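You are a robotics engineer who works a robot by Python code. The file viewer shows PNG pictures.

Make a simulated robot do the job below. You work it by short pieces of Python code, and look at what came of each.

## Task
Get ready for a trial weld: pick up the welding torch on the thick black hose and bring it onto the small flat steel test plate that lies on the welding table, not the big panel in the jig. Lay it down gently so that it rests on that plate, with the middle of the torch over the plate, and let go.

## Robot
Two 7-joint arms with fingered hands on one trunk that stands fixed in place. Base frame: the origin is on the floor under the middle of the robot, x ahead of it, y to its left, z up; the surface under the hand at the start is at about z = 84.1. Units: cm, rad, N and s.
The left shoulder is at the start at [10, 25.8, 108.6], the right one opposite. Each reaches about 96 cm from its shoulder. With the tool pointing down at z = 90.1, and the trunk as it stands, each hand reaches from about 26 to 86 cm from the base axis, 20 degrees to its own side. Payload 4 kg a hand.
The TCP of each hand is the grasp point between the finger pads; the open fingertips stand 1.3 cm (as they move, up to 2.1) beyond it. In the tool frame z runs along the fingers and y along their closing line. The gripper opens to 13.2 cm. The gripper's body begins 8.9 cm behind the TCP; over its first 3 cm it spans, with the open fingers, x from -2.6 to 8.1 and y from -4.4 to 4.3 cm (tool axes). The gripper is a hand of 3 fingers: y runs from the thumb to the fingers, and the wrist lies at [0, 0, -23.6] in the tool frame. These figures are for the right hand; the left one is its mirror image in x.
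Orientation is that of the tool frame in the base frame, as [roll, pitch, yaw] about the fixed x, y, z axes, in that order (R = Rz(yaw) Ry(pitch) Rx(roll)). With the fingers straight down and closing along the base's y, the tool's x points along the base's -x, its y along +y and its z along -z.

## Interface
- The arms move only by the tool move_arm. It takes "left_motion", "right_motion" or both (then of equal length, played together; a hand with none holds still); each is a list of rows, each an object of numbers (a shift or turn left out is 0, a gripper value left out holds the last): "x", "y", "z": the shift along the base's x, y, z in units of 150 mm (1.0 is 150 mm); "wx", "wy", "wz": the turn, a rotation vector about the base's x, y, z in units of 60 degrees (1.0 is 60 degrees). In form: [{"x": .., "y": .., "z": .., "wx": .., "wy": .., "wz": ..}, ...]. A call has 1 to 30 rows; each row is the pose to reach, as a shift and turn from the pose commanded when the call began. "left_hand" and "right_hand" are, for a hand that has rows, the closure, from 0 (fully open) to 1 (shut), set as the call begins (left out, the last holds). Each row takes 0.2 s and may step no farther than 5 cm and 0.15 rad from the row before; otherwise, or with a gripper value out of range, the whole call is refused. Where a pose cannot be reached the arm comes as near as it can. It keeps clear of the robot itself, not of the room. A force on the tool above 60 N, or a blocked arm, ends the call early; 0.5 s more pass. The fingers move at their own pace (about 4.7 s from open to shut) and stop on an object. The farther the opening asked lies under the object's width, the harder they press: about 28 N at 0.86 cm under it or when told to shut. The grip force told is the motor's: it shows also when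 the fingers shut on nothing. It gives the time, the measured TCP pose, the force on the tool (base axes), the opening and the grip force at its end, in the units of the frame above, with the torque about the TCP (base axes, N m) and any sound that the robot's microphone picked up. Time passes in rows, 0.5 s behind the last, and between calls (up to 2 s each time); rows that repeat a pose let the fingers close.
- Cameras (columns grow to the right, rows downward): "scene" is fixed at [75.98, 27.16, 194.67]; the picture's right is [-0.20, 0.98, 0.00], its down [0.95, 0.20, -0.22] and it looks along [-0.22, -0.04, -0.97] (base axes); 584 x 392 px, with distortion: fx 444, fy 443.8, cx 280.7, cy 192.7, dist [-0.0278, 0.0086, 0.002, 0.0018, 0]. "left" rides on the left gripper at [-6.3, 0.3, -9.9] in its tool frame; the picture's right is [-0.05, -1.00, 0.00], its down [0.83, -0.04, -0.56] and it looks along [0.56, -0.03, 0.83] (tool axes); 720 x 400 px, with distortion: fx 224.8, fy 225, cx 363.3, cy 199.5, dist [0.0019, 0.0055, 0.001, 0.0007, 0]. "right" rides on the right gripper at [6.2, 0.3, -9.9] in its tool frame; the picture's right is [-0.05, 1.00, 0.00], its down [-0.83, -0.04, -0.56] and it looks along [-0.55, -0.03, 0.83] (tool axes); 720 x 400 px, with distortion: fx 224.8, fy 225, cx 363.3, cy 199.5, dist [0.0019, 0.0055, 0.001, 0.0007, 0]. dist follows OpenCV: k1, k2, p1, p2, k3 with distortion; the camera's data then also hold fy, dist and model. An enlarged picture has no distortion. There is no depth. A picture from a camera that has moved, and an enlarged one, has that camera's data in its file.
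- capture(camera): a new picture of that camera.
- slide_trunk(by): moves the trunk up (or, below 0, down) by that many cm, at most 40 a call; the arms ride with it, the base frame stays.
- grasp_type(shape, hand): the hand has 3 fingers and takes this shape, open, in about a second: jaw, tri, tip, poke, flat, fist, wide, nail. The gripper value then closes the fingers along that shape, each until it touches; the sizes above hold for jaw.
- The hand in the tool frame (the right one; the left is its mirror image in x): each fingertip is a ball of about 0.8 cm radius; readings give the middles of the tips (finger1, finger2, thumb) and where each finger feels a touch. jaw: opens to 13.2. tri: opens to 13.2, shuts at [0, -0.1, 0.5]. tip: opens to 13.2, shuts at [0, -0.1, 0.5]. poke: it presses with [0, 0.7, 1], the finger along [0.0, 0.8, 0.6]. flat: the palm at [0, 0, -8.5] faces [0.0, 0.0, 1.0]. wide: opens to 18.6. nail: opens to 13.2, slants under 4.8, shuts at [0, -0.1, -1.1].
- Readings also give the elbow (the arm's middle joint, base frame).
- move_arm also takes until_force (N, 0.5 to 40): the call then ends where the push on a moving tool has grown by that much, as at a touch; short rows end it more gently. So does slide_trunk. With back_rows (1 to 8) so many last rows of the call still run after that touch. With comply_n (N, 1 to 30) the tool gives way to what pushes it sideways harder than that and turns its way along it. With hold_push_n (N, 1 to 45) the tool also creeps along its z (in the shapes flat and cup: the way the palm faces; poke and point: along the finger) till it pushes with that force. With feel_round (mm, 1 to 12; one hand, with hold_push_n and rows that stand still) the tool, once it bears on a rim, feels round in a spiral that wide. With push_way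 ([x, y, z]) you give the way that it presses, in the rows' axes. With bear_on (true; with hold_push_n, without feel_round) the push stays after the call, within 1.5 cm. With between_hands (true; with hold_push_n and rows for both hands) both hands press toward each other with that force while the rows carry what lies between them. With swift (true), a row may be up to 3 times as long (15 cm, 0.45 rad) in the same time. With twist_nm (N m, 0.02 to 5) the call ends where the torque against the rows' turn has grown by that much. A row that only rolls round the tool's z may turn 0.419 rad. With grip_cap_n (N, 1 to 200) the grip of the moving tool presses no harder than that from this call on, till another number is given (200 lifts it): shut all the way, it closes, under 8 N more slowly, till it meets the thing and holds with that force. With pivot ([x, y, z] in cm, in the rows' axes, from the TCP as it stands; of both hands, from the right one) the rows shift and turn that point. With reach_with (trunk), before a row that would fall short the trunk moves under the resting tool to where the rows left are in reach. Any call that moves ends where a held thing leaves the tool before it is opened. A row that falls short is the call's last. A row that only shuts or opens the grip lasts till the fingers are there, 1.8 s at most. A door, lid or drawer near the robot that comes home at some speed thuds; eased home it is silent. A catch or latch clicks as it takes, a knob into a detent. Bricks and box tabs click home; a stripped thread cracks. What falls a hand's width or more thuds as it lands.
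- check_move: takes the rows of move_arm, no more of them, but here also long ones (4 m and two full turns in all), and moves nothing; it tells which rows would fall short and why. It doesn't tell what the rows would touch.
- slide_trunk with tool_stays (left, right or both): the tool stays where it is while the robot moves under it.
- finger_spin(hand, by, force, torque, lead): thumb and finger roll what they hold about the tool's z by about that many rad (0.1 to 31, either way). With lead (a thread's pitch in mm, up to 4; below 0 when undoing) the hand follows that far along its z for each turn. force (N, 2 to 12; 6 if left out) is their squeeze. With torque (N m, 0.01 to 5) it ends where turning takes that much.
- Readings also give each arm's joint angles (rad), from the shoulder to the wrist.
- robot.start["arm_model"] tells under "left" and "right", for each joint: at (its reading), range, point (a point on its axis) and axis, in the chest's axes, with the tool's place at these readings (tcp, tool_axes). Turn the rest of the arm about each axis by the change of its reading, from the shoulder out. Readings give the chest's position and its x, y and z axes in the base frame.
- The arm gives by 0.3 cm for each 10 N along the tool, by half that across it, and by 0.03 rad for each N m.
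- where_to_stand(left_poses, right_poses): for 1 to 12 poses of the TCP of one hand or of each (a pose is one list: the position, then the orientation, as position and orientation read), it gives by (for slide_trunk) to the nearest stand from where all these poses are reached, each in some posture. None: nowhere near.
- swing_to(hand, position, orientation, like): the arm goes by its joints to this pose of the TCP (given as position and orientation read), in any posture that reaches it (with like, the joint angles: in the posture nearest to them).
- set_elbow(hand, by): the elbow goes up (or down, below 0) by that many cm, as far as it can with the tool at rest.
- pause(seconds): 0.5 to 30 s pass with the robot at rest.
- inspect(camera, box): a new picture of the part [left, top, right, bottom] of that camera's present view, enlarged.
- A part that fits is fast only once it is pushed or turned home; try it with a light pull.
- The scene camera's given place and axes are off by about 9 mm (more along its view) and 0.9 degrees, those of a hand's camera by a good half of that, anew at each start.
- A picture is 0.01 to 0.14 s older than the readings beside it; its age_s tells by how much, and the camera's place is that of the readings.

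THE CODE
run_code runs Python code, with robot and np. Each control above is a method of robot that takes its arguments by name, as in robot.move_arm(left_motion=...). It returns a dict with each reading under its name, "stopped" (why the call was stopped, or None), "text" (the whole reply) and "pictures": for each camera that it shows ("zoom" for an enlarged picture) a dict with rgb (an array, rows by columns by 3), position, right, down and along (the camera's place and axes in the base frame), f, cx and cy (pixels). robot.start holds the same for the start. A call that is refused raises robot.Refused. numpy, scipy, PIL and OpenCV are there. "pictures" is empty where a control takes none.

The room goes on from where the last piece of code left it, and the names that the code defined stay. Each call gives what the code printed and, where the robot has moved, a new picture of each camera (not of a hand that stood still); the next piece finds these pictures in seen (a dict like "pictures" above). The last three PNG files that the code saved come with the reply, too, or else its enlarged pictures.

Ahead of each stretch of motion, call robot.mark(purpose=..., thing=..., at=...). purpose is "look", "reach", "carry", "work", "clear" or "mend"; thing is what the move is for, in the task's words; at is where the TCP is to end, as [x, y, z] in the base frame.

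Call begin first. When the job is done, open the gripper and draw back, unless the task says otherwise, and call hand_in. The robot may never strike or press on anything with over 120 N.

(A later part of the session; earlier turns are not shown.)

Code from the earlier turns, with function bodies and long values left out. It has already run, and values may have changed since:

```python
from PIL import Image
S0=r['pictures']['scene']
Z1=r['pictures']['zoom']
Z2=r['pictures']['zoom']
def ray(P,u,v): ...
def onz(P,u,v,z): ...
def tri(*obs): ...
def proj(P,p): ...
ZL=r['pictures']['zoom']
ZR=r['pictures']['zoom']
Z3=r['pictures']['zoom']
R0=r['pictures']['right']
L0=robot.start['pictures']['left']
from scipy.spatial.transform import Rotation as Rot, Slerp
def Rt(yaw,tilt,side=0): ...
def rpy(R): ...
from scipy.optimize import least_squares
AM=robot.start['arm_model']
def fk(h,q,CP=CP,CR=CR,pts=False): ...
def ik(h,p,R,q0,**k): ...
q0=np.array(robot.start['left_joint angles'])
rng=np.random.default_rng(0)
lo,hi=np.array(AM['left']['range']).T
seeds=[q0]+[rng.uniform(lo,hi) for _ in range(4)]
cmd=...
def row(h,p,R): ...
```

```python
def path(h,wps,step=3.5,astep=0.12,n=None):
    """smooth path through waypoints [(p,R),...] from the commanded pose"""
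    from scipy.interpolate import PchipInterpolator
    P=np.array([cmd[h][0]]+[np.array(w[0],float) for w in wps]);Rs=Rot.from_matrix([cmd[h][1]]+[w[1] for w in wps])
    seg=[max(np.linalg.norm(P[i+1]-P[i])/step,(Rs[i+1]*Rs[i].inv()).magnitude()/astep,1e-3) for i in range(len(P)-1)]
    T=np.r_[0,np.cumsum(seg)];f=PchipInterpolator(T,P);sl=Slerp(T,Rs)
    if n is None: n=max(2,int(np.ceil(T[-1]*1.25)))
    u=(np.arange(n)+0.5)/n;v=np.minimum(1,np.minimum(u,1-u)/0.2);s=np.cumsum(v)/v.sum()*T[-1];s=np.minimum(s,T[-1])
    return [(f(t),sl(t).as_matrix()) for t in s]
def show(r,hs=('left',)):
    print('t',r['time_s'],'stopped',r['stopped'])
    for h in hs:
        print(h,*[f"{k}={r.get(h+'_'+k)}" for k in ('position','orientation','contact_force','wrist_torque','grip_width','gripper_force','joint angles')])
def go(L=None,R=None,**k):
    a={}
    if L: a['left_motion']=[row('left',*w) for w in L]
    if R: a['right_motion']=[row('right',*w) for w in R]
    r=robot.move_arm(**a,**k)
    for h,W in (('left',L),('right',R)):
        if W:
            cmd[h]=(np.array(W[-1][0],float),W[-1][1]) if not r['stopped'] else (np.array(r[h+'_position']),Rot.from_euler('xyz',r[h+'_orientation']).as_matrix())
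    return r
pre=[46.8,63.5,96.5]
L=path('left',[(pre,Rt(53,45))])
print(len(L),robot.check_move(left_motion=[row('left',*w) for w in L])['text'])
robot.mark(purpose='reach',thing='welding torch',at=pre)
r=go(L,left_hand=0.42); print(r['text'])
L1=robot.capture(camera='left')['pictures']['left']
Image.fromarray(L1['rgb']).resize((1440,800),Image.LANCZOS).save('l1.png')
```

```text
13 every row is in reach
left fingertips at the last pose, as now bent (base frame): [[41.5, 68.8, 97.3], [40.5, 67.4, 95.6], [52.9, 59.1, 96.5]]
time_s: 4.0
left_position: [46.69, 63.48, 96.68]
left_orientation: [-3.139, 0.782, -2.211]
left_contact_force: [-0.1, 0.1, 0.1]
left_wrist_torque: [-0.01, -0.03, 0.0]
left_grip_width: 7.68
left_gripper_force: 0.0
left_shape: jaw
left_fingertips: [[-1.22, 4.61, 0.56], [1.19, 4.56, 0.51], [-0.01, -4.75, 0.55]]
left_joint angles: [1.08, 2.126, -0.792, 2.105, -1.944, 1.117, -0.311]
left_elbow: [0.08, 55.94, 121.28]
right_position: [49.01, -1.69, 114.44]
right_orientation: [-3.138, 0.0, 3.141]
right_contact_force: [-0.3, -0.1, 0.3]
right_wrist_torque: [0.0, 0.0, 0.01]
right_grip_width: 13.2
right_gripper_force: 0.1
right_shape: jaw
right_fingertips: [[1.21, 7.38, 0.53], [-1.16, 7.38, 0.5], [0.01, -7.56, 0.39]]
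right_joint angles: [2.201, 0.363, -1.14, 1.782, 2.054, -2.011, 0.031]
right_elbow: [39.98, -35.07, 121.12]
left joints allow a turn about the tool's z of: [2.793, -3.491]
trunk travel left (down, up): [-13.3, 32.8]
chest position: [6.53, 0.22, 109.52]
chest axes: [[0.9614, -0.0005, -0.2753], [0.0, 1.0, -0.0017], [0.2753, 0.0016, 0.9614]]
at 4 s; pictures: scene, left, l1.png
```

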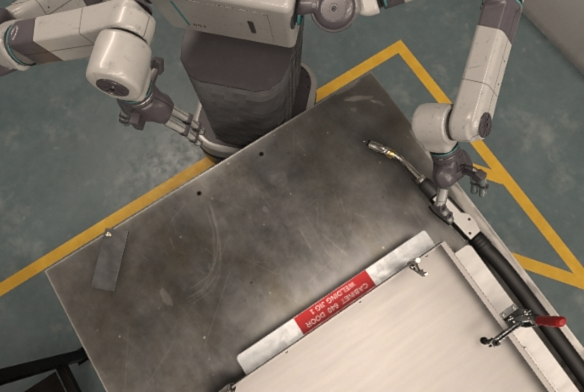

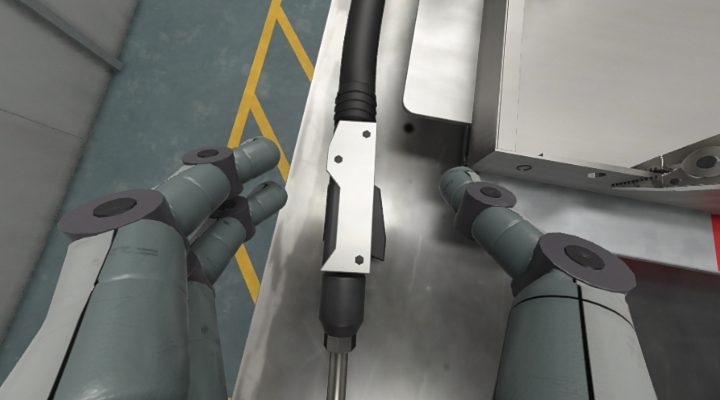

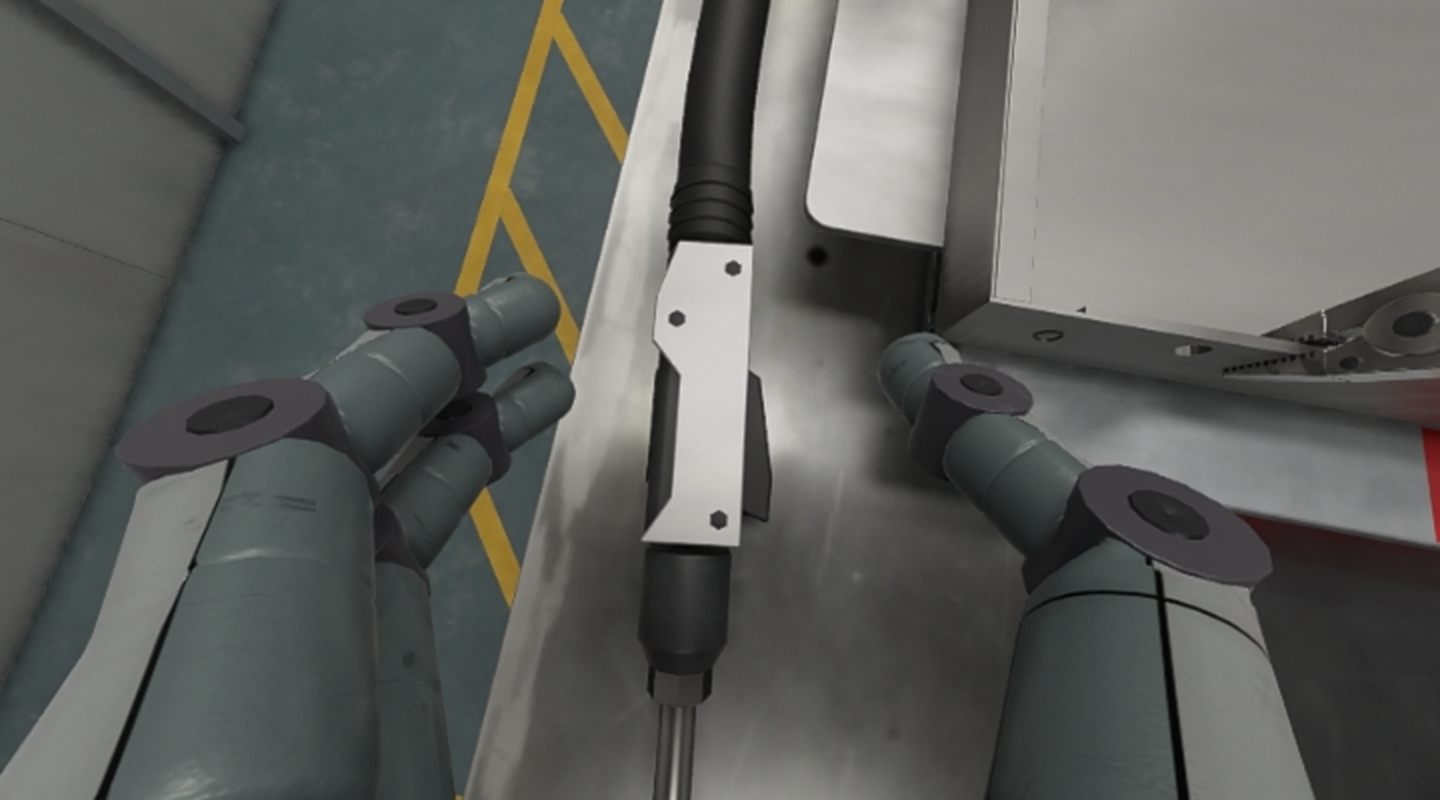

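```python
ZL1=robot.inspect(camera='left',box=[230,100,530,290])['pictures']['zoom']
Image.fromarray(ZL1['rgb']).resize((1440,800),Image.LANCZOS).save('zl1.png')
for n,a,b,c in [('bolt1',(718.5,519.5),(326,158),(444,287)),('bolt2',(677,318),(170,82),(699,447)),('bolt3',(733,268),(138,3),(705,561)),('point',(642,541),(318,209),(494,203)),('corner',(738,545),(349,158),(400,283))]:
    print(n,tri((L1,a[0]/2-.25,a[1]/2-.25),(ZL,*b)),tri((L1,a[0]/2-.25,a[1]/2-.25),(Z3,c[0]/2,c[1]/2)))
print('panel corner',tri((L1,992/2,298/2),(Z3,499/2,623/2)))
print('bar corner',tri((L1,810/2,220/2),(Z3,690/2,659/2)))
Rl=Rot.from_euler('xyz',r['left_orientation']).as_matrix();pl=np.array(r['left_position'])
for t in r['left_fingertips']: print(2*proj(L1,pl+Rl@np.array(t)))
print({a:b for a,b in L1.items() if a!='rgb'})
```

```text
bolt1 (array([44.91, 60.43, 88.75]), [0.38, 0.38]) (array([45.02, 60.6 , 86.76]), [0.64, 0.64])
bolt2 (array([48.47, 69.61, 86.85]), [0.18, 0.18]) (array([48.54, 69.83, 85.3 ]), [0.21, 0.21])
bolt3 (array([52.07, 69.99, 87.34]), [0.04, 0.04]) (array([52.25, 69.94, 86.62]), [0.28, 0.28])
point (array([41.94, 61.47, 88.86]), [0.47, 0.47]) (array([41.94, 61.75, 87.12]), [0.83, 0.83])
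corner (array([44.98, 59.1 , 88.58]), [0.37, 0.37]) (array([45.18, 59.19, 87.06]), [0.69, 0.69])
panel corner (array([56.74, 61.4 , 93.86]), [0.02, 0.02])
bar corner (array([55.76, 68.83, 89.25]), [0.32, 0.32])
[547.44 332.12]
[562.88 410.2 ]
[896.21 388.1 ]
{'position': array([ 44.96,  61.69, 108.28]), 'right': array([ 0.82, -0.57,  0.04]), 'down': array([-0.55, -0.81, -0.19]), 'along': array([ 0.14,  0.14, -0.98]), 'f': 224.8, 'cx': 363.3, 'cy': 199.5, 'fy': 225.0, 'dist': array([0.  , 0.01, 0.  , 0.  , 0.  ]), 'model': 'radial', 'age_s': 0.04}
at 4 s; pictures: zl1.png
```

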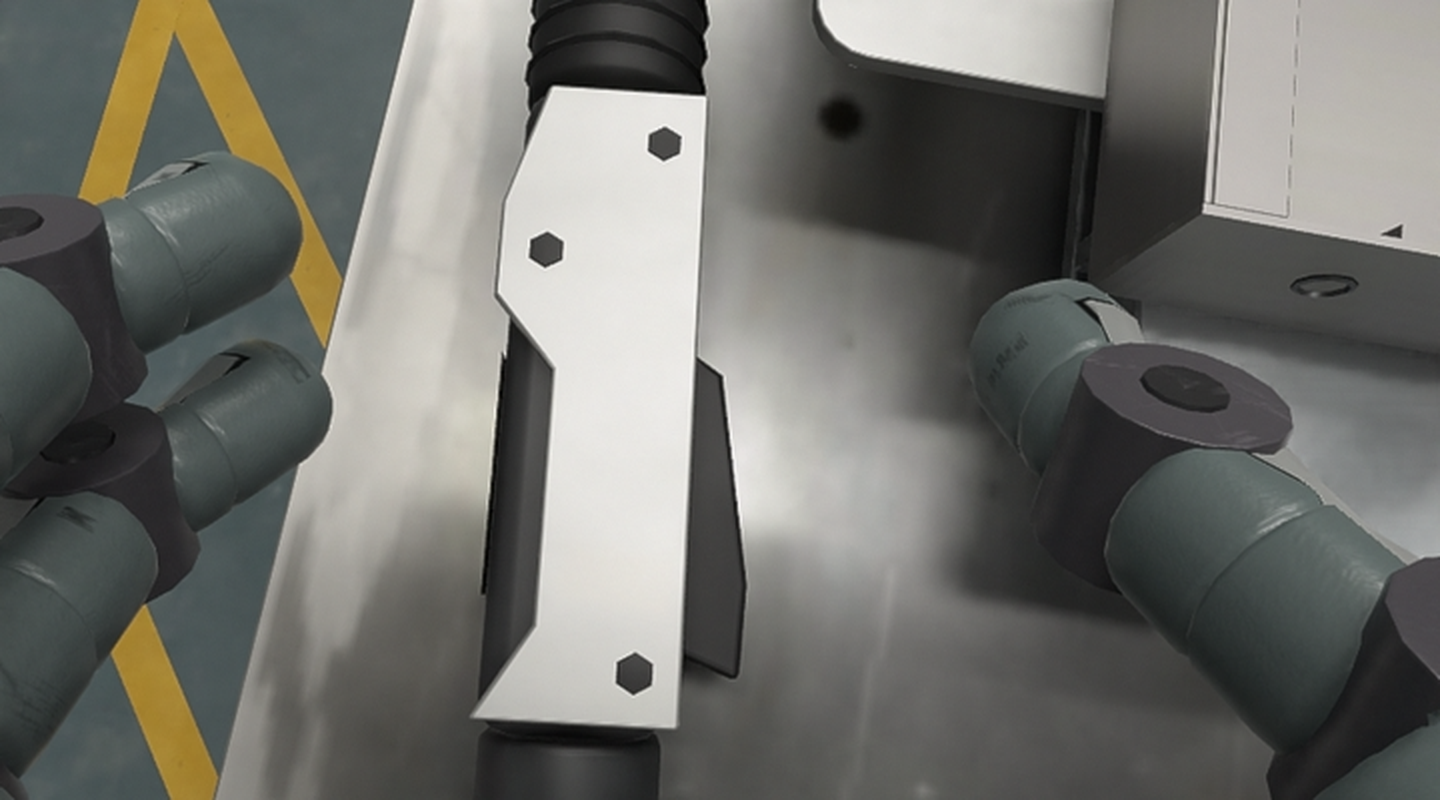

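```python
def corr(P,e):
    A=np.array([P['right'],P['down'],P['along']]).T
    A2=A@Rot.from_rotvec(e[3:]).as_matrix()
    Q=dict(P);Q['position']=np.array(P['position'])+A@e[:3];Q['right'],Q['down'],Q['along']=A2.T
    return Q
h2=lambda u,v:(u/2-.25,v/2-.25)
OBS={ # name: [(cam,P,uv)], zprior
'bolt1':[('l',ZL1,h2(634,673)),('l',ZL,(326,158)),('s',Z3,h2(444,287))],
'bolt2':[('l',ZL1,h2(546.5,249)),('l',ZL,(170,82)),('s',Z3,h2(699,447))],
'bolt3':[('l',ZL1,h2(664.5,143)),('l',ZL,(138,3)),('s',Z3,h2(705,561))],
'point':[('l',ZL1,h2(471,717)),('l',ZL,(318,209)),('s',Z3,h2(494,203))],
'corner':[('l',ZL1,h2(677,727)),('l',ZL,(349,158)),('s',Z3,h2(400,283))],
'rear1':[('l',ZL1,h2(706,96)),('s',Z3,h2(712,611))],
'rear2':[('l',ZL1,h2(552,86)),('s',Z3,h2(791,543))],
'panel':[('l',ZL1,h2(1204,210)),('s',Z3,h2(499,623))],
'p1':[('s',Z2,(241,99)),('r',ZR,(272,135))],
'p2':[('s',Z2,(324,112)),('r',ZR,(372,127))],
'p3':[('s',Z2,(271,323)),('r',ZR,(422,313))],
'p4':[('s',Z2,(189,310)),('r',ZR,(337,318))],
'tc':[('s',Z2,(23,252)),('r',ZR,(150,305))],
'tsp':[('s',Z2,(510,130.5)),('r',ZR,(601,90))],
'th1':[('s',S0,(261,153.7)),('r',R0,(482,17)),('l',L0,(572,111))],
'th2':[('s',S0,(198.7,193)),('r',R0,(384.3,124.7))],
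'tc2':[('s',S0,(370.7,71)),('l',L0,(398,237))],
}
TIPS=[(ZL1,pl+Rl@np.array(t),h2(*uv)) for t,uv in zip(r['left_fingertips'],[(222,232),(267,405),(1047,355)])]
def BA(OBS,usetips=True):
    names=list(OBS);X0=np.array([tri(*[(P,*uv) for c,P,uv in OBS[n]])[0] for n in names])
    def f(x):
        E={'s':x[:6],'l':x[6:12],'r':x[12:18]};zt=x[18];X=x[19:].reshape(-1,3);res=[]
        for c,k in (('s',1),('l',.6),('r',.6)): res+=list(E[c]/(k*np.array([.5,.5,1.0,.009,.009,.009])))
        for n,p in zip(names,X):
            for c,P,uv in OBS[n]: res+=list((proj(corr(P,E[c]),p)-uv)/1.2)
            if n[0]=='t': res.append((p[2]-84.1)/.15)
            if n in('bolt1','bolt2','bolt3','point','corner','rear1','rear2'): res.append((p[2]-zt)/.15)
        if usetips:
            for P,p,uv in TIPS: res+=list((proj(corr(P,E['l']),p)-uv)/8)
        return np.array(res)
    s=least_squares(f,np.r_[np.zeros(18),88,X0.ravel()]);x=s.x
    return {'s':x[:6],'l':x[6:12],'r':x[12:18]},dict(zip(names,x[19:].reshape(-1,3))),s.cost
for ut in (False,True):
    E,X,c=BA(OBS,ut);print(c,{k:(v[:3],np.degrees(v[3:])) for k,v in E.items()});print(X)
```

```text
10.826990597063341 {'s': (array([ 0.16, -0.31,  0.07]), array([ 0.48,  0.01, -0.61])), 'l': (array([0.03, 0.31, 1.1 ]), array([-0.21, -0.32,  0.14])), 'r': (array([-0.13,  0.1 ,  0.74]), array([-0.14, -0.16, -0.1 ]))}
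{'bolt1': array([44.41, 60.28, 88.74]), 'bolt2': array([47.7 , 68.22, 88.82]), 'bolt3': array([51.01, 68.77, 88.8 ]), 'point': array([41.5 , 61.36, 88.72]), 'corner': array([44.51, 58.99, 88.65]), 'rear1': array([52.41, 69.18, 88.74]), 'rear2': array([49.86, 71.25, 88.65]), 'panel': array([55.22, 61.29, 94.31]), 'p1': array([ 68.08, -19.2 ,  84.45]), 'p2': array([ 67.74, -13.23,  84.57]), 'p3': array([ 82.48, -12.46,  84.77]), 'p4': array([ 82.84, -18.3 ,  84.6 ]), 'tc': array([ 81.53, -30.97,  84.09]), 'tsp': array([66.21, -0.11, 84.12]), 'th1': array([40.52, 14.73, 84.15]), 'th2': array([54.27,  1.47, 84.1 ]), 'tc2': array([11.11, 38.95, 84.08])}
11.59554497814201 {'s': (array([ 0.11, -0.32,  0.11]), array([ 0.48,  0.01, -0.57])), 'l': (array([0.09, 0.37, 1.11]), array([-0.11, -0.36,  0.2 ])), 'r': (array([-0.15,  0.08,  0.74]), array([-0.13, -0.18, -0.09]))}
{'bolt1': array([44.43, 60.24, 88.74]), 'bolt2': array([47.72, 68.17, 88.82]), 'bolt3': array([51.03, 68.72, 88.8 ]), 'point': array([41.52, 61.32, 88.71]), 'corner': array([44.52, 58.95, 88.64]), 'rear1': array([52.44, 69.13, 88.74]), 'rear2': array([49.89, 71.2 , 88.65]), 'panel': array([55.23, 61.23, 94.3 ]), 'p1': array([ 68.05, -19.23,  84.45]), 'p2': array([ 67.7 , -13.27,  84.57]), 'p3': array([ 82.45, -12.5 ,  84.77]), 'p4': array([ 82.8 , -18.34,  84.6 ]), 'tc': array([ 81.48, -31.01,  84.09]), 'tsp': array([66.18, -0.16, 84.12]), 'th1': array([40.5 , 14.69, 84.15]), 'th2': array([54.25,  1.43, 84.1 ]), 'tc2': array([11.13, 38.94, 84.08])}
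at 4 s; pictures: none, as the robot has not moved
```

```python
ZL1c=corr(ZL1,E['l']);L1c=corr(L1,E['l']);ZLc=corr(ZL,E['l']);Z1c=corr(Z1,E['s']);Z3c=corr(Z3,E['s'])
yaw0=52.1;u=-np.array([np.cos(np.radians(yaw0)),np.sin(np.radians(yaw0)),0]);nn=np.array([-u[1],u[0],0])
O=(X['rear1']+X['rear2'])/2;O[2]=0
def T(p): d=p-O;return np.array([d@u,d@nn,p[2]])
print(u,nn,O)
for uv in [(552,86),(505,200),(497,293),(553,368),(535,627),(471,717),(677,727),(706,96)]: print('plate',T(onz(ZL1c,*h2(*uv),88.7)))
for n,uv,z in [('trig',(697,357),87.3),('trig',(722,376),87.3),('trig',(746,585),87.3),('trig',(738,677),87.3),('body',(510,320),87.5),('body',(485,650),87.5),('body',(527,130),87.5),('lab',(502,355),87),('lab',(483,592),87),('relief',(526,80),86.4),('relief',(707,60),86.4)]: print(n,T(onz(ZL1c,*h2(*uv),z)))
for n,uv,z in [('cyl',(640,635),86.6),('cyl',(727,635),86.6),('nut',(680,705),87),('neck',(676,790),86.4),('reliefend',(716,165),88),('bar',(806,208),89.7),('bar',(942,247),89.7),('hose',(735,2),86.4)]: print(n,T(onz(L1c,*h2(*uv),z)))
print('tip',T(onz(ZLc,613,345,86.4)),T(onz(Z1c,131,70,86.4)),T(onz(Z1c,120,66,86.4)))
print('panel',T(X['panel']),'front bar',T(onz(Z3c,*h2(335,545),89.7)),T(onz(Z3c,*h2(420,655),89.7)),'side bar',T(onz(Z3c,*h2(715,668),89.7)))
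print('lower plate',T(onz(Z3c,*h2(662,625),84.4)),T(onz(Z3c,*h2(360,312),84.4)))
```

```text
[-0.61 -0.79 -0.  ] [ 0.79 -0.61  0.  ] [51.17 70.16  0.  ]
plate [ 0.01 -1.64 88.7 ]
plate [ 2.65 -2.42 88.7 ]
plate [ 4.67 -2.41 88.7 ]
plate [ 6.16 -1.17 88.7 ]
plate [11.23 -1.14 88.7 ]
plate [12.92 -2.2  88.7 ]
plate [12.91  1.65 88.7 ]
plate [ 0.01  1.64 88.7 ]
trig [ 5.38  1.8  87.3 ]
trig [ 5.77  2.36 87.3 ]
trig [10.19  3.03 87.3 ]
trig [12.05  2.93 87.3 ]
body [ 4.86 -2.27 87.5 ]
body [11.77 -2.21 87.5 ]
body [ 0.43 -2.26 87.5 ]
lab [ 5.52 -2.45 87.  ]
lab [10.63 -2.42 87.  ]
relief [-1.43 -2.53 86.4 ]
relief [-2.27  1.77 86.4 ]
cyl [16.9  -2.22 86.6 ]
cyl [16.74  1.43 86.6 ]
nut [19.28 -0.33 87.  ]
neck [22.56 -0.29 86.4 ]
reliefend [-4.52 -0.28 88.  ]
bar [-1.37  3.79 89.7 ]
bar [ 0.05  9.68 89.7 ]
hose [-16.23   0.11  86.4 ]
tip [34.49  3.18 86.4 ] [33.95  2.96 86.4 ] [35.24  3.67 86.4 ]
panel [ 4.55  8.7  94.3 ] front bar [ 8.61  9.06 89.7 ] [ 4.73  9.41 89.7 ] side bar [-1.    3.15 89.7 ]
lower plate [-0.05  1.3  84.4 ] [12.81  1.51 84.4 ]
at 4 s; pictures: none, as the robot has not moved
```

```python
G=O+4.35*u-0.3*nn;G[2]=86.65
L=path('left',[(G,Rt(yaw0,45))],step=2.0)
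robot.mark(purpose='reach',thing='welding torch',at=list(map(float,G)))
r=go(L,left_hand=0.55); show(r)
L2=robot.capture(camera='left')['pictures']['left']
Image.fromarray(L2['rgb']).resize((1440,800),Image.LANCZOS).save('l2.png')
```

```text
t 5.8 stopped None
left position=[48.1, 66.96, 86.78] orientation=[3.136, 0.784, -2.235] contact_force=[-0.5, -0.9, 0.4] wrist_torque=[-0.02, -0.02, 0.02] grip_width=5.88 gripper_force=0.0 joint angles=[1.002, 2.009, -0.96, 2.016, -2.161, 0.956, -0.202]
at 6 s; pictures: scene, left, l2.png
```

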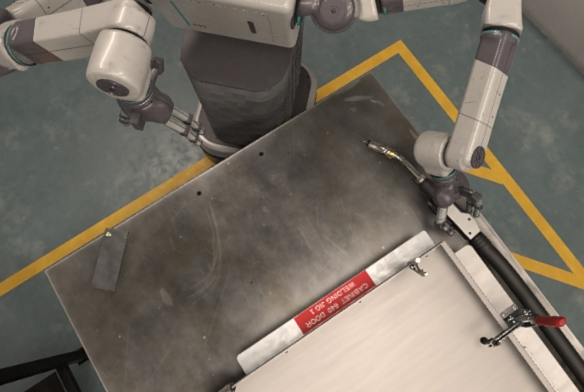

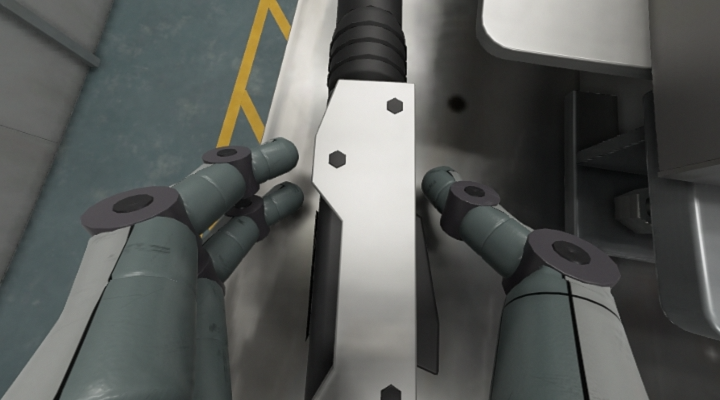

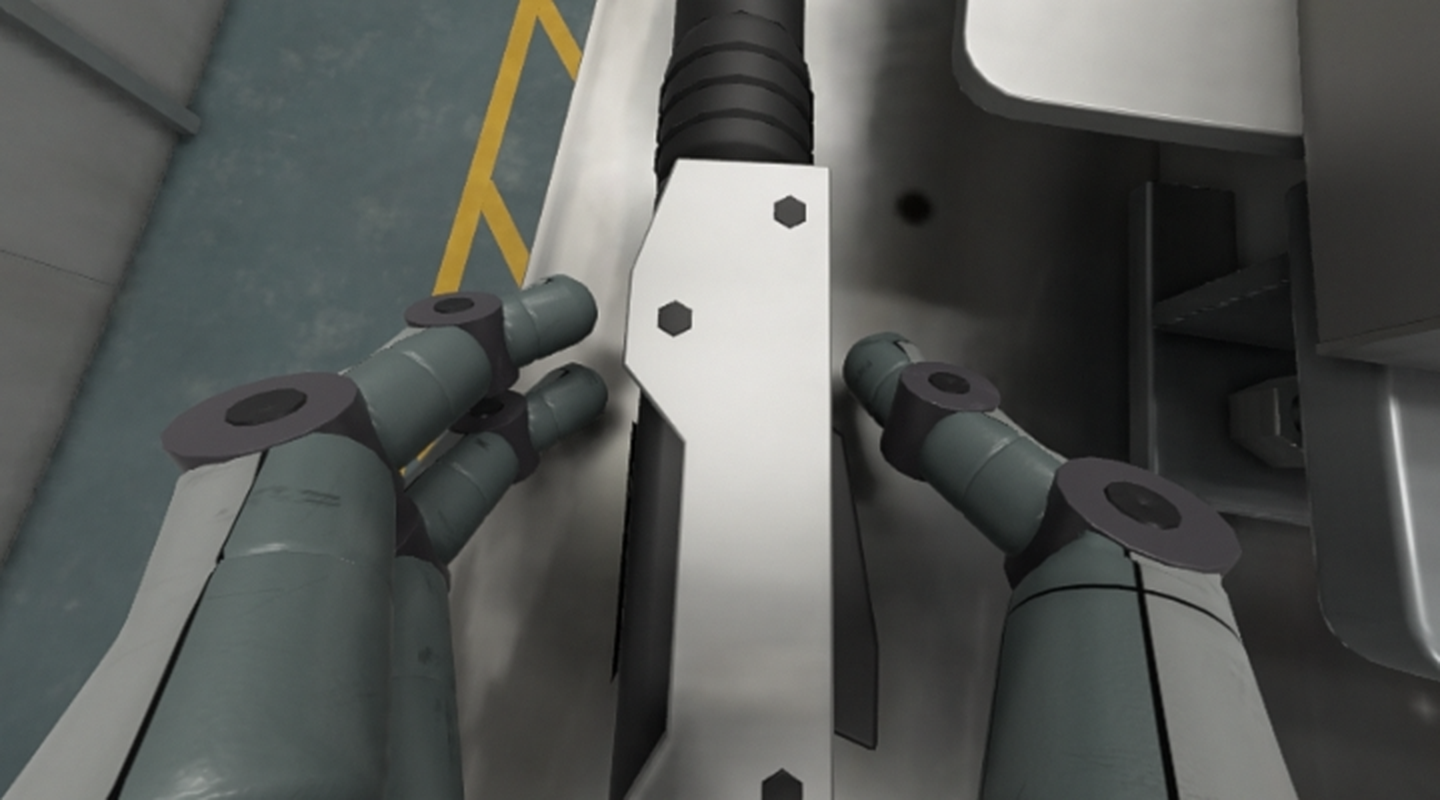

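```python
for n,uv in [('bolt2',(674.5,318.5)),('bolt3',(790,211.5)),('rear1',(828,168)),('rear2',(679,159)),('bolt1',(782,791))]:
    OBS[n].append(('l',L2,h2(*uv)))
E,X,c=BA(OBS);print(c,{k:(v[:3],np.degrees(v[3:])) for k,v in E.items()});print(X)
r=go([cmd['left']],left_hand=1.0); print(r['text'])
L3=robot.capture(camera='left')['pictures']['left'];r3=r
Image.fromarray(L3['rgb']).resize((1440,800),Image.LANCZOS).save('l3.png')
```

```text
22.39405492392112 {'s': (array([ 0.24, -0.17, -0.12]), array([ 0.65, -0.06, -0.45])), 'l': (array([0.1 , 0.12, 0.92]), array([-0.85, -0.5 ,  0.33])), 'r': (array([-0.25,  0.01,  0.48]), array([-0.05, -0.26, -0.06]))}
{'bolt1': array([44.35, 60.24, 88.82]), 'bolt2': array([47.66, 68.18, 88.84]), 'bolt3': array([50.98, 68.72, 88.81]), 'point': array([41.43, 61.34, 88.77]), 'corner': array([44.45, 58.94, 88.72]), 'rear1': array([52.39, 69.14, 88.69]), 'rear2': array([49.85, 71.22, 88.63]), 'panel': array([55.22, 61.25, 94.43]), 'p1': array([ 67.84, -19.44,  84.47]), 'p2': array([ 67.5 , -13.46,  84.58]), 'p3': array([ 82.28, -12.71,  84.77]), 'p4': array([ 82.63, -18.56,  84.61]), 'tc': array([ 81.29, -31.27,  84.1 ]), 'tsp': array([66.  , -0.3 , 84.12]), 'th1': array([40.22, 14.64, 84.15]), 'th2': array([54.03,  1.31, 84.1 ]), 'tc2': array([10.67, 38.98, 84.09])}
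time_s: 7.5
left_position: [48.14, 66.95, 86.78]
left_orientation: [3.133, 0.785, -2.233]
left_contact_force: [1.3, 0.3, 0.4]
left_mean force: [-0.16, 0.01, -0.05]
left_wrist_torque: [0.01, 0.0, 0.01]
left_grip_width: 3.3
left_gripper_force: 28.1
left_shape: jaw
left_fingertips: [[-1.26, 2.4, 0.5], [1.19, 2.43, 0.46], [0.03, -2.47, 0.41]]
left_touch: [[-1.17, 1.98, 0.55], [1.11, 1.91, 0.47], [0.07, -1.93, 0.34]]
left_joint angles: [1.002, 2.007, -0.96, 2.016, -2.161, 0.958, -0.202]
left_elbow: [3.16, 57.75, 118.46]
right_position: [49.04, -1.67, 114.42]
right_orientation: [-3.138, -0.002, 3.141]
right_contact_force: [-0.5, -0.5, -0.1]
right_mean force: [-0.08, -0.16, -0.06]
right_wrist_torque: [-0.01, -0.03, 0.02]
right_grip_width: 13.2
right_gripper_force: 0.1
right_shape: jaw
right_fingertips: [[1.21, 7.38, 0.53], [-1.16, 7.38, 0.5], [0.01, -7.56, 0.39]]
right_joint angles: [2.201, 0.365, -1.138, 1.784, 2.054, -2.011, 0.031]
right_elbow: [39.98, -35.07, 121.12]
left joints allow a turn about the tool's z of: [3.316, -3.316]
trunk travel left (down, up): [-13.3, 32.8]
chest position: [6.59, 0.25, 109.5]
chest axes: [[0.9612, -0.0006, -0.2759], [0.0, 1.0, -0.002], [0.2759, 0.0019, 0.9612]]
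at 8 s; pictures: scene, left, l3.png
```

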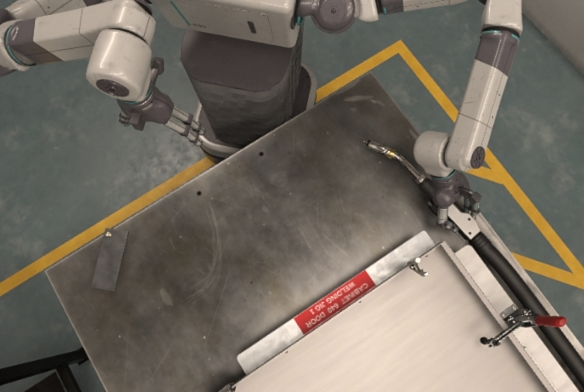

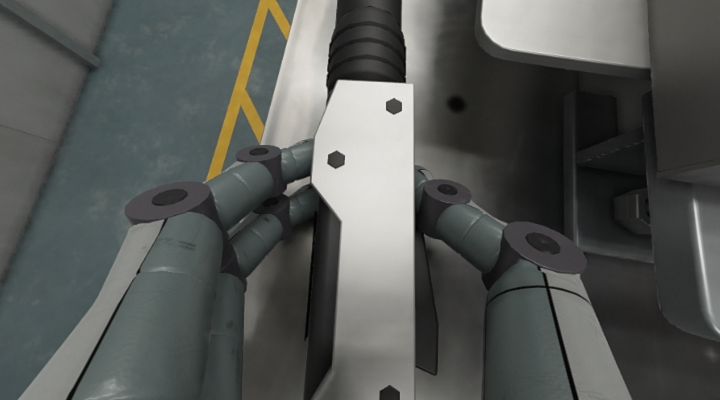

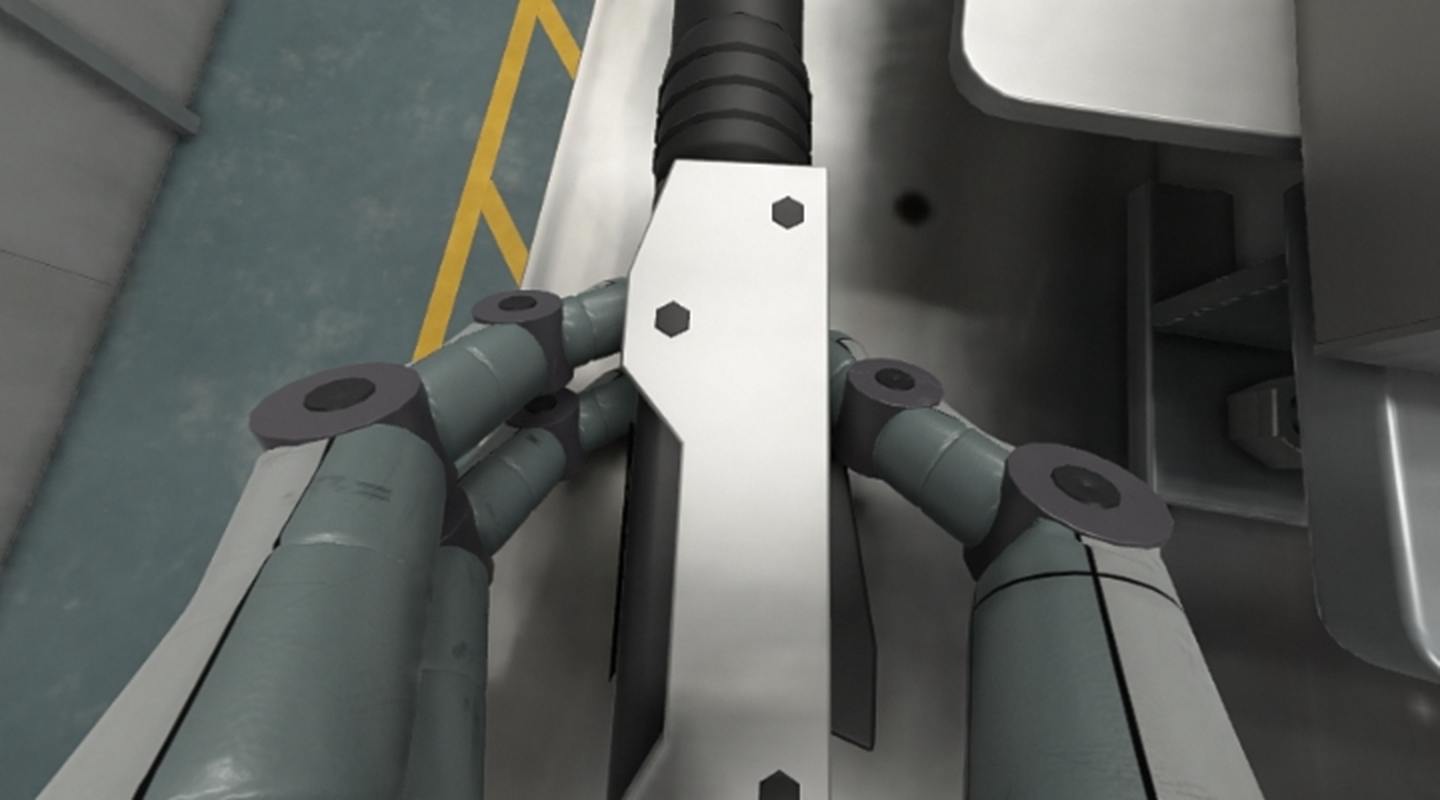

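```python
G1=G+np.array([0,0,5.0])
robot.mark(purpose='carry',thing='welding torch',at=list(map(float,G1)))
L=path('left',[(G1,Rt(yaw0,45))],step=1.0)
r=go(L); show(r); print(r['left_fingertips'],r.get('left_touch'))
L4=robot.capture(camera='left')['pictures']['left'];r4=r
Image.fromarray(L4['rgb']).resize((1440,800),Image.LANCZOS).save('l4.png')
Z=robot.inspect(camera='scene',box=[340,110,584,392])['pictures']['zoom'];Image.fromarray(Z['rgb']).resize((1168,782),Image.LANCZOS).save('z.png')
```

```text
t 9.2 stopped None
left position=[48.13, 66.82, 91.89] orientation=[3.137, 0.777, -2.232] contact_force=[1.7, 0.3, -14.9] wrist_torque=[-0.09, 0.15, -0.01] grip_width=3.29 gripper_force=28.5 joint angles=[1.03, 2.068, -0.878, 2.018, -2.026, 1.002, -0.309]
[[-1.26, 2.4, 0.5], [1.19, 2.43, 0.46], [0.03, -2.47, 0.41]] [[-1.17, 1.92, 0.56], [1.21, 1.88, 0.55], [-0.03, -1.85, 0.39]]
at 9 s; pictures: scene, left, l4.png, z.png
```

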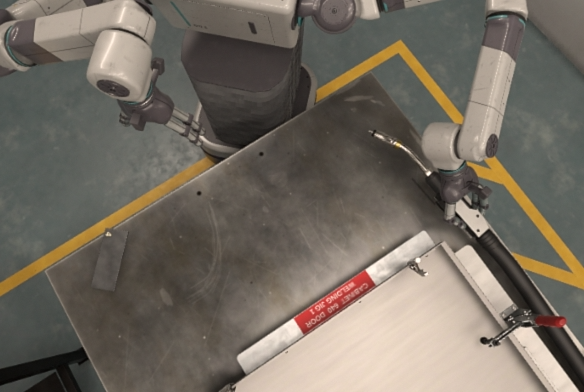

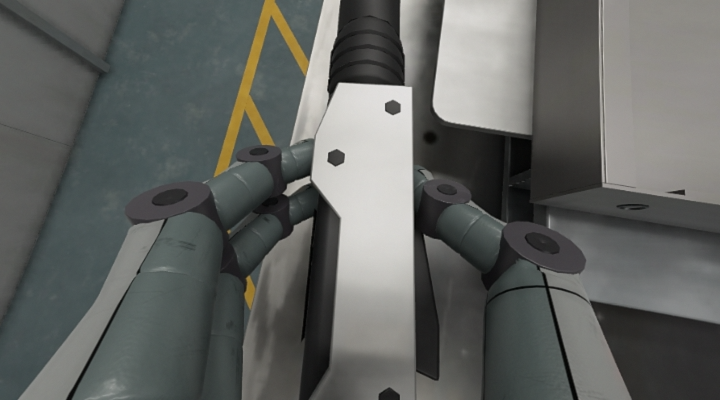

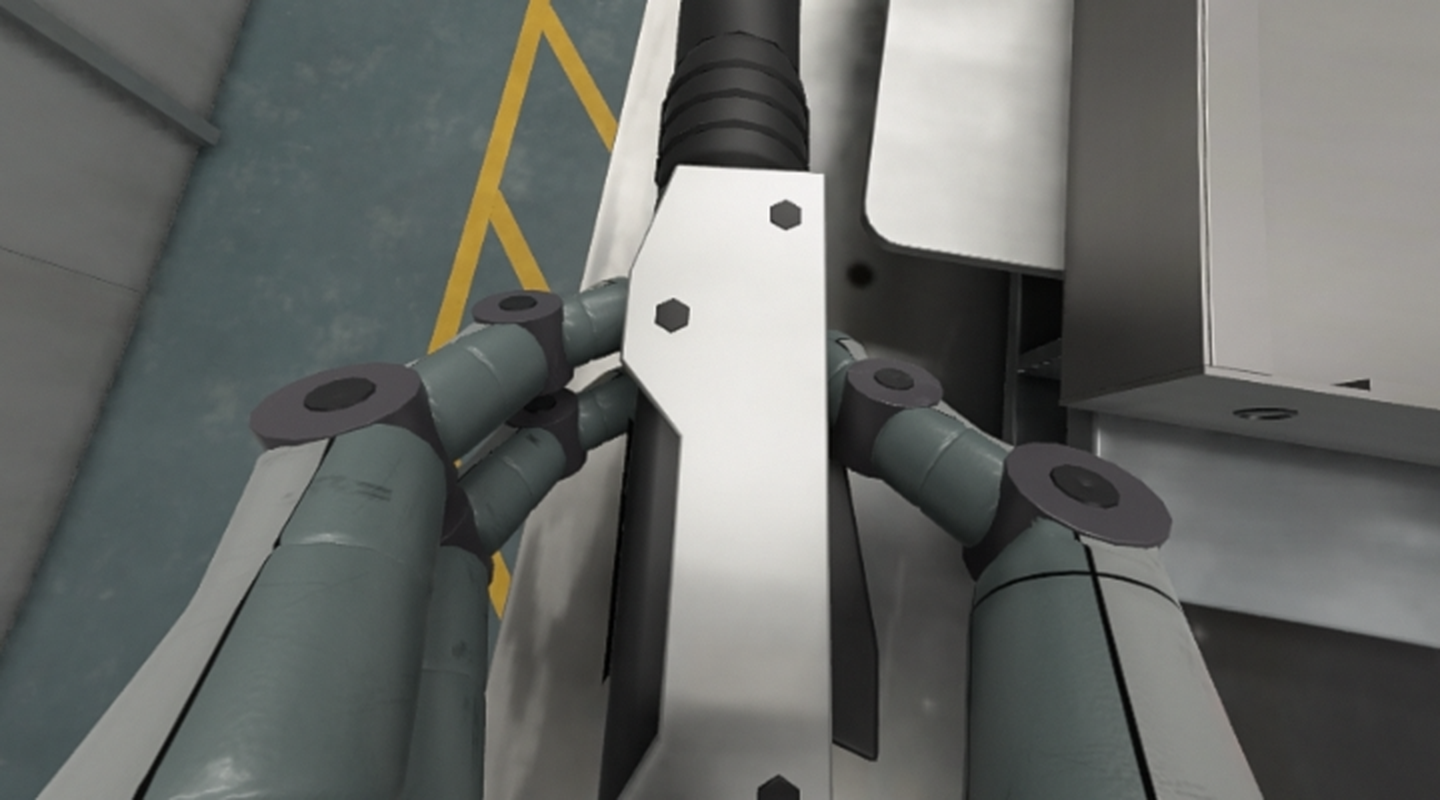

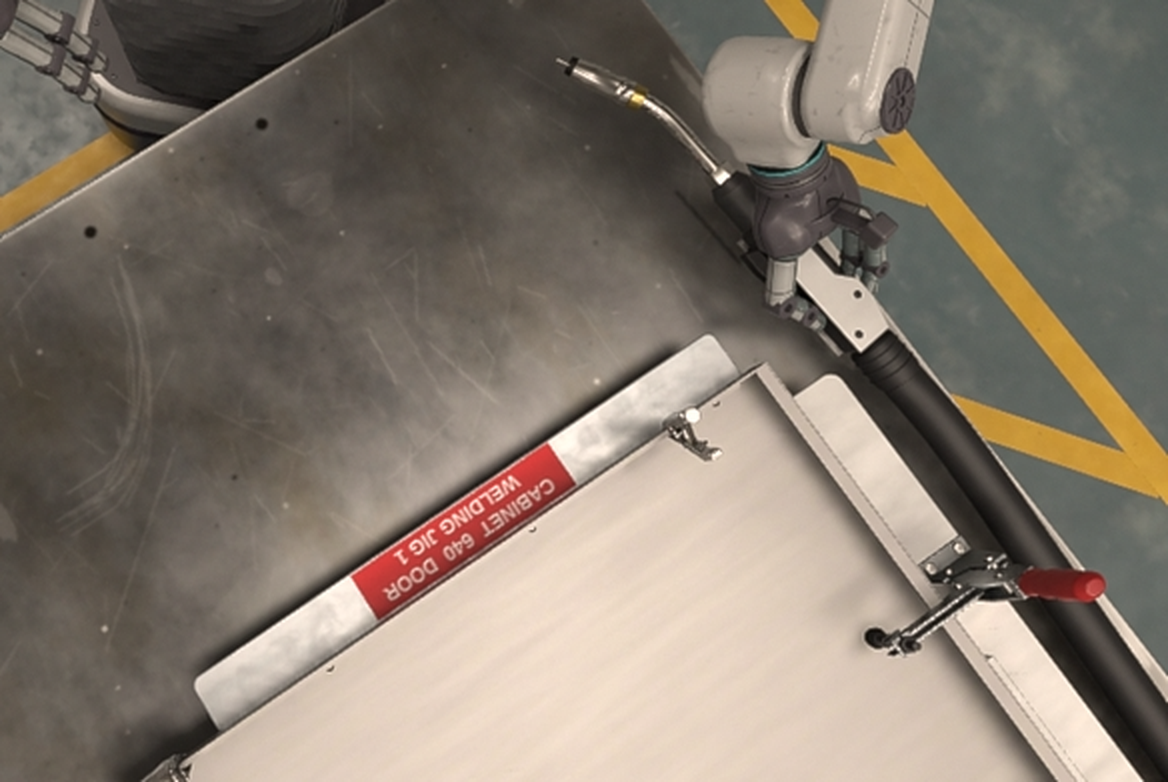

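```python
for p,yaw,t in [((48,-42,122),55,25),((50,-40,125),55,30),((55,-40,125),55,30),((50,-35,125),50,30),((55,-45,130),58,30)]:
    R_=path('right',[(p,Rt(yaw,t))],step=4)
    print(p,len(R_),robot.check_move(right_motion=[row('right',*w) for w in R_])['text'])
    q=np.array(r['right_joint angles'])
    for w in R_: q,e=ik('right',w[0],w[1],q)
    print(q,e,np.array(fk('right',q,pts=True)[2])[[3,5]])
```

```text
(48, -42, 122) 13 every row is in reach
right fingertips at the last pose, as now bent (base frame): [[41.3, -38.6, 121.2], [42.5, -36.8, 122.2], [54.1, -46.3, 121.8]]
[ 2.37  1.35 -1.13  1.81  2.16 -2.01 -1.76] 7.854438858055893e-06 [[ 18.1  -58.33 114.73]
 [ 42.27 -50.18 143.42]]
(50, -40, 125) 13 every row is in reach
right fingertips at the last pose, as now bent (base frame): [[43.3, -36.6, 124.1], [44.5, -34.9, 125.3], [56.1, -44.3, 124.8]]
[ 2.19  1.25 -0.88  1.74  2.12 -2.01 -1.7 ] 3.4195641037968905e-06 [[ 21.45 -57.29 114.77]
 [ 43.22 -49.68 145.47]]
(55, -40, 125) 13 every row is in reach
right fingertips at the last pose, as now bent (base frame): [[48.3, -36.6, 124.1], [49.5, -34.9, 125.3], [61.1, -44.3, 124.8]]
[ 2.15  1.14 -0.89  1.61  2.01 -2.01 -1.77] 2.3822585422316294e-06 [[ 25.02 -55.61 115.41]
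 [ 48.22 -49.68 145.47]]
(50, -35, 125) 11 every row is in reach
right fingertips at the last pose, as now bent (base frame): [[43.6, -31.0, 124.1], [45.0, -29.4, 125.3], [55.7, -39.8, 124.8]]
[ 2.05  1.17 -0.71  1.86  2.07 -2.   -1.48] 9.292028068269008e-07 [[ 24.17 -56.32 113.97]
 [ 42.4  -44.05 145.47]]
(55, -45, 130) 15 every row is in reach
right fingertips at the last pose, as now bent (base frame): [[48.1, -41.9, 129.1], [49.2, -40.1, 130.3], [61.3, -49.0, 129.8]]
[ 2.69  1.08 -1.51  1.29  2.15 -2.01 -2.03] 4.977750927166806e-06 [[ 22.21 -54.29 122.73]
 [ 48.74 -55.02 150.47]]
at 9 s; pictures: scene
```

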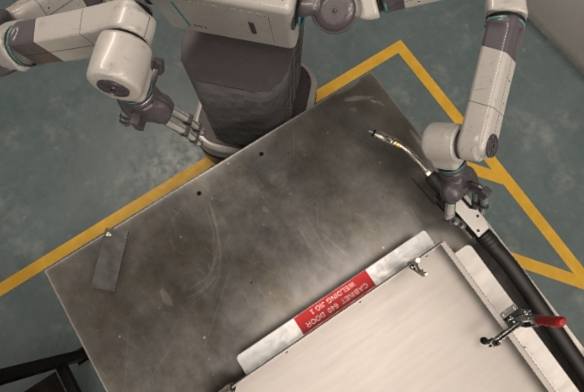

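```python
pk=[50,-40,125]
robot.mark(purpose='clear',thing='way to the test plate',at=pk)
r=go(R=path('right',[(pk,Rt(57,32))],step=4)); show(r,('left','right'))
R1=robot.capture(camera='right')['pictures']['right']
Image.fromarray(R1['rgb'][::-1,::-1]).resize((1440,800),Image.LANCZOS).save('r1.png')
ZR1=robot.inspect(camera='right',box=[280,160,500,300])['pictures']['zoom']
Image.fromarray(ZR1['rgb'][::-1,::-1]).resize((1440,800),Image.LANCZOS).save('zr1.png')
print(r.get('left_mean force'))
```

```text
t 12.3 stopped None
left position=[48.22, 66.92, 91.81] orientation=[3.137, 0.777, -2.232] contact_force=[0.2, 0.3, -16.0] wrist_torque=[-0.08, 0.14, 0.0] grip_width=3.29 gripper_force=28.3 joint angles=[1.028, 2.065, -0.881, 2.012, -2.028, 0.998, -0.311]
right position=[49.99, -39.87, 124.93] orientation=[3.141, 0.554, -2.146] contact_force=[0.6, 0.5, -0.4] wrist_torque=[-0.03, 0.0, 0.01] grip_width=13.2 gripper_force=0.0 joint angles=[2.356, 1.306, -1.08, 1.738, 2.187, -1.944, -1.768]
None
at 12 s; pictures: scene, right, r1.png, zr1.png
```

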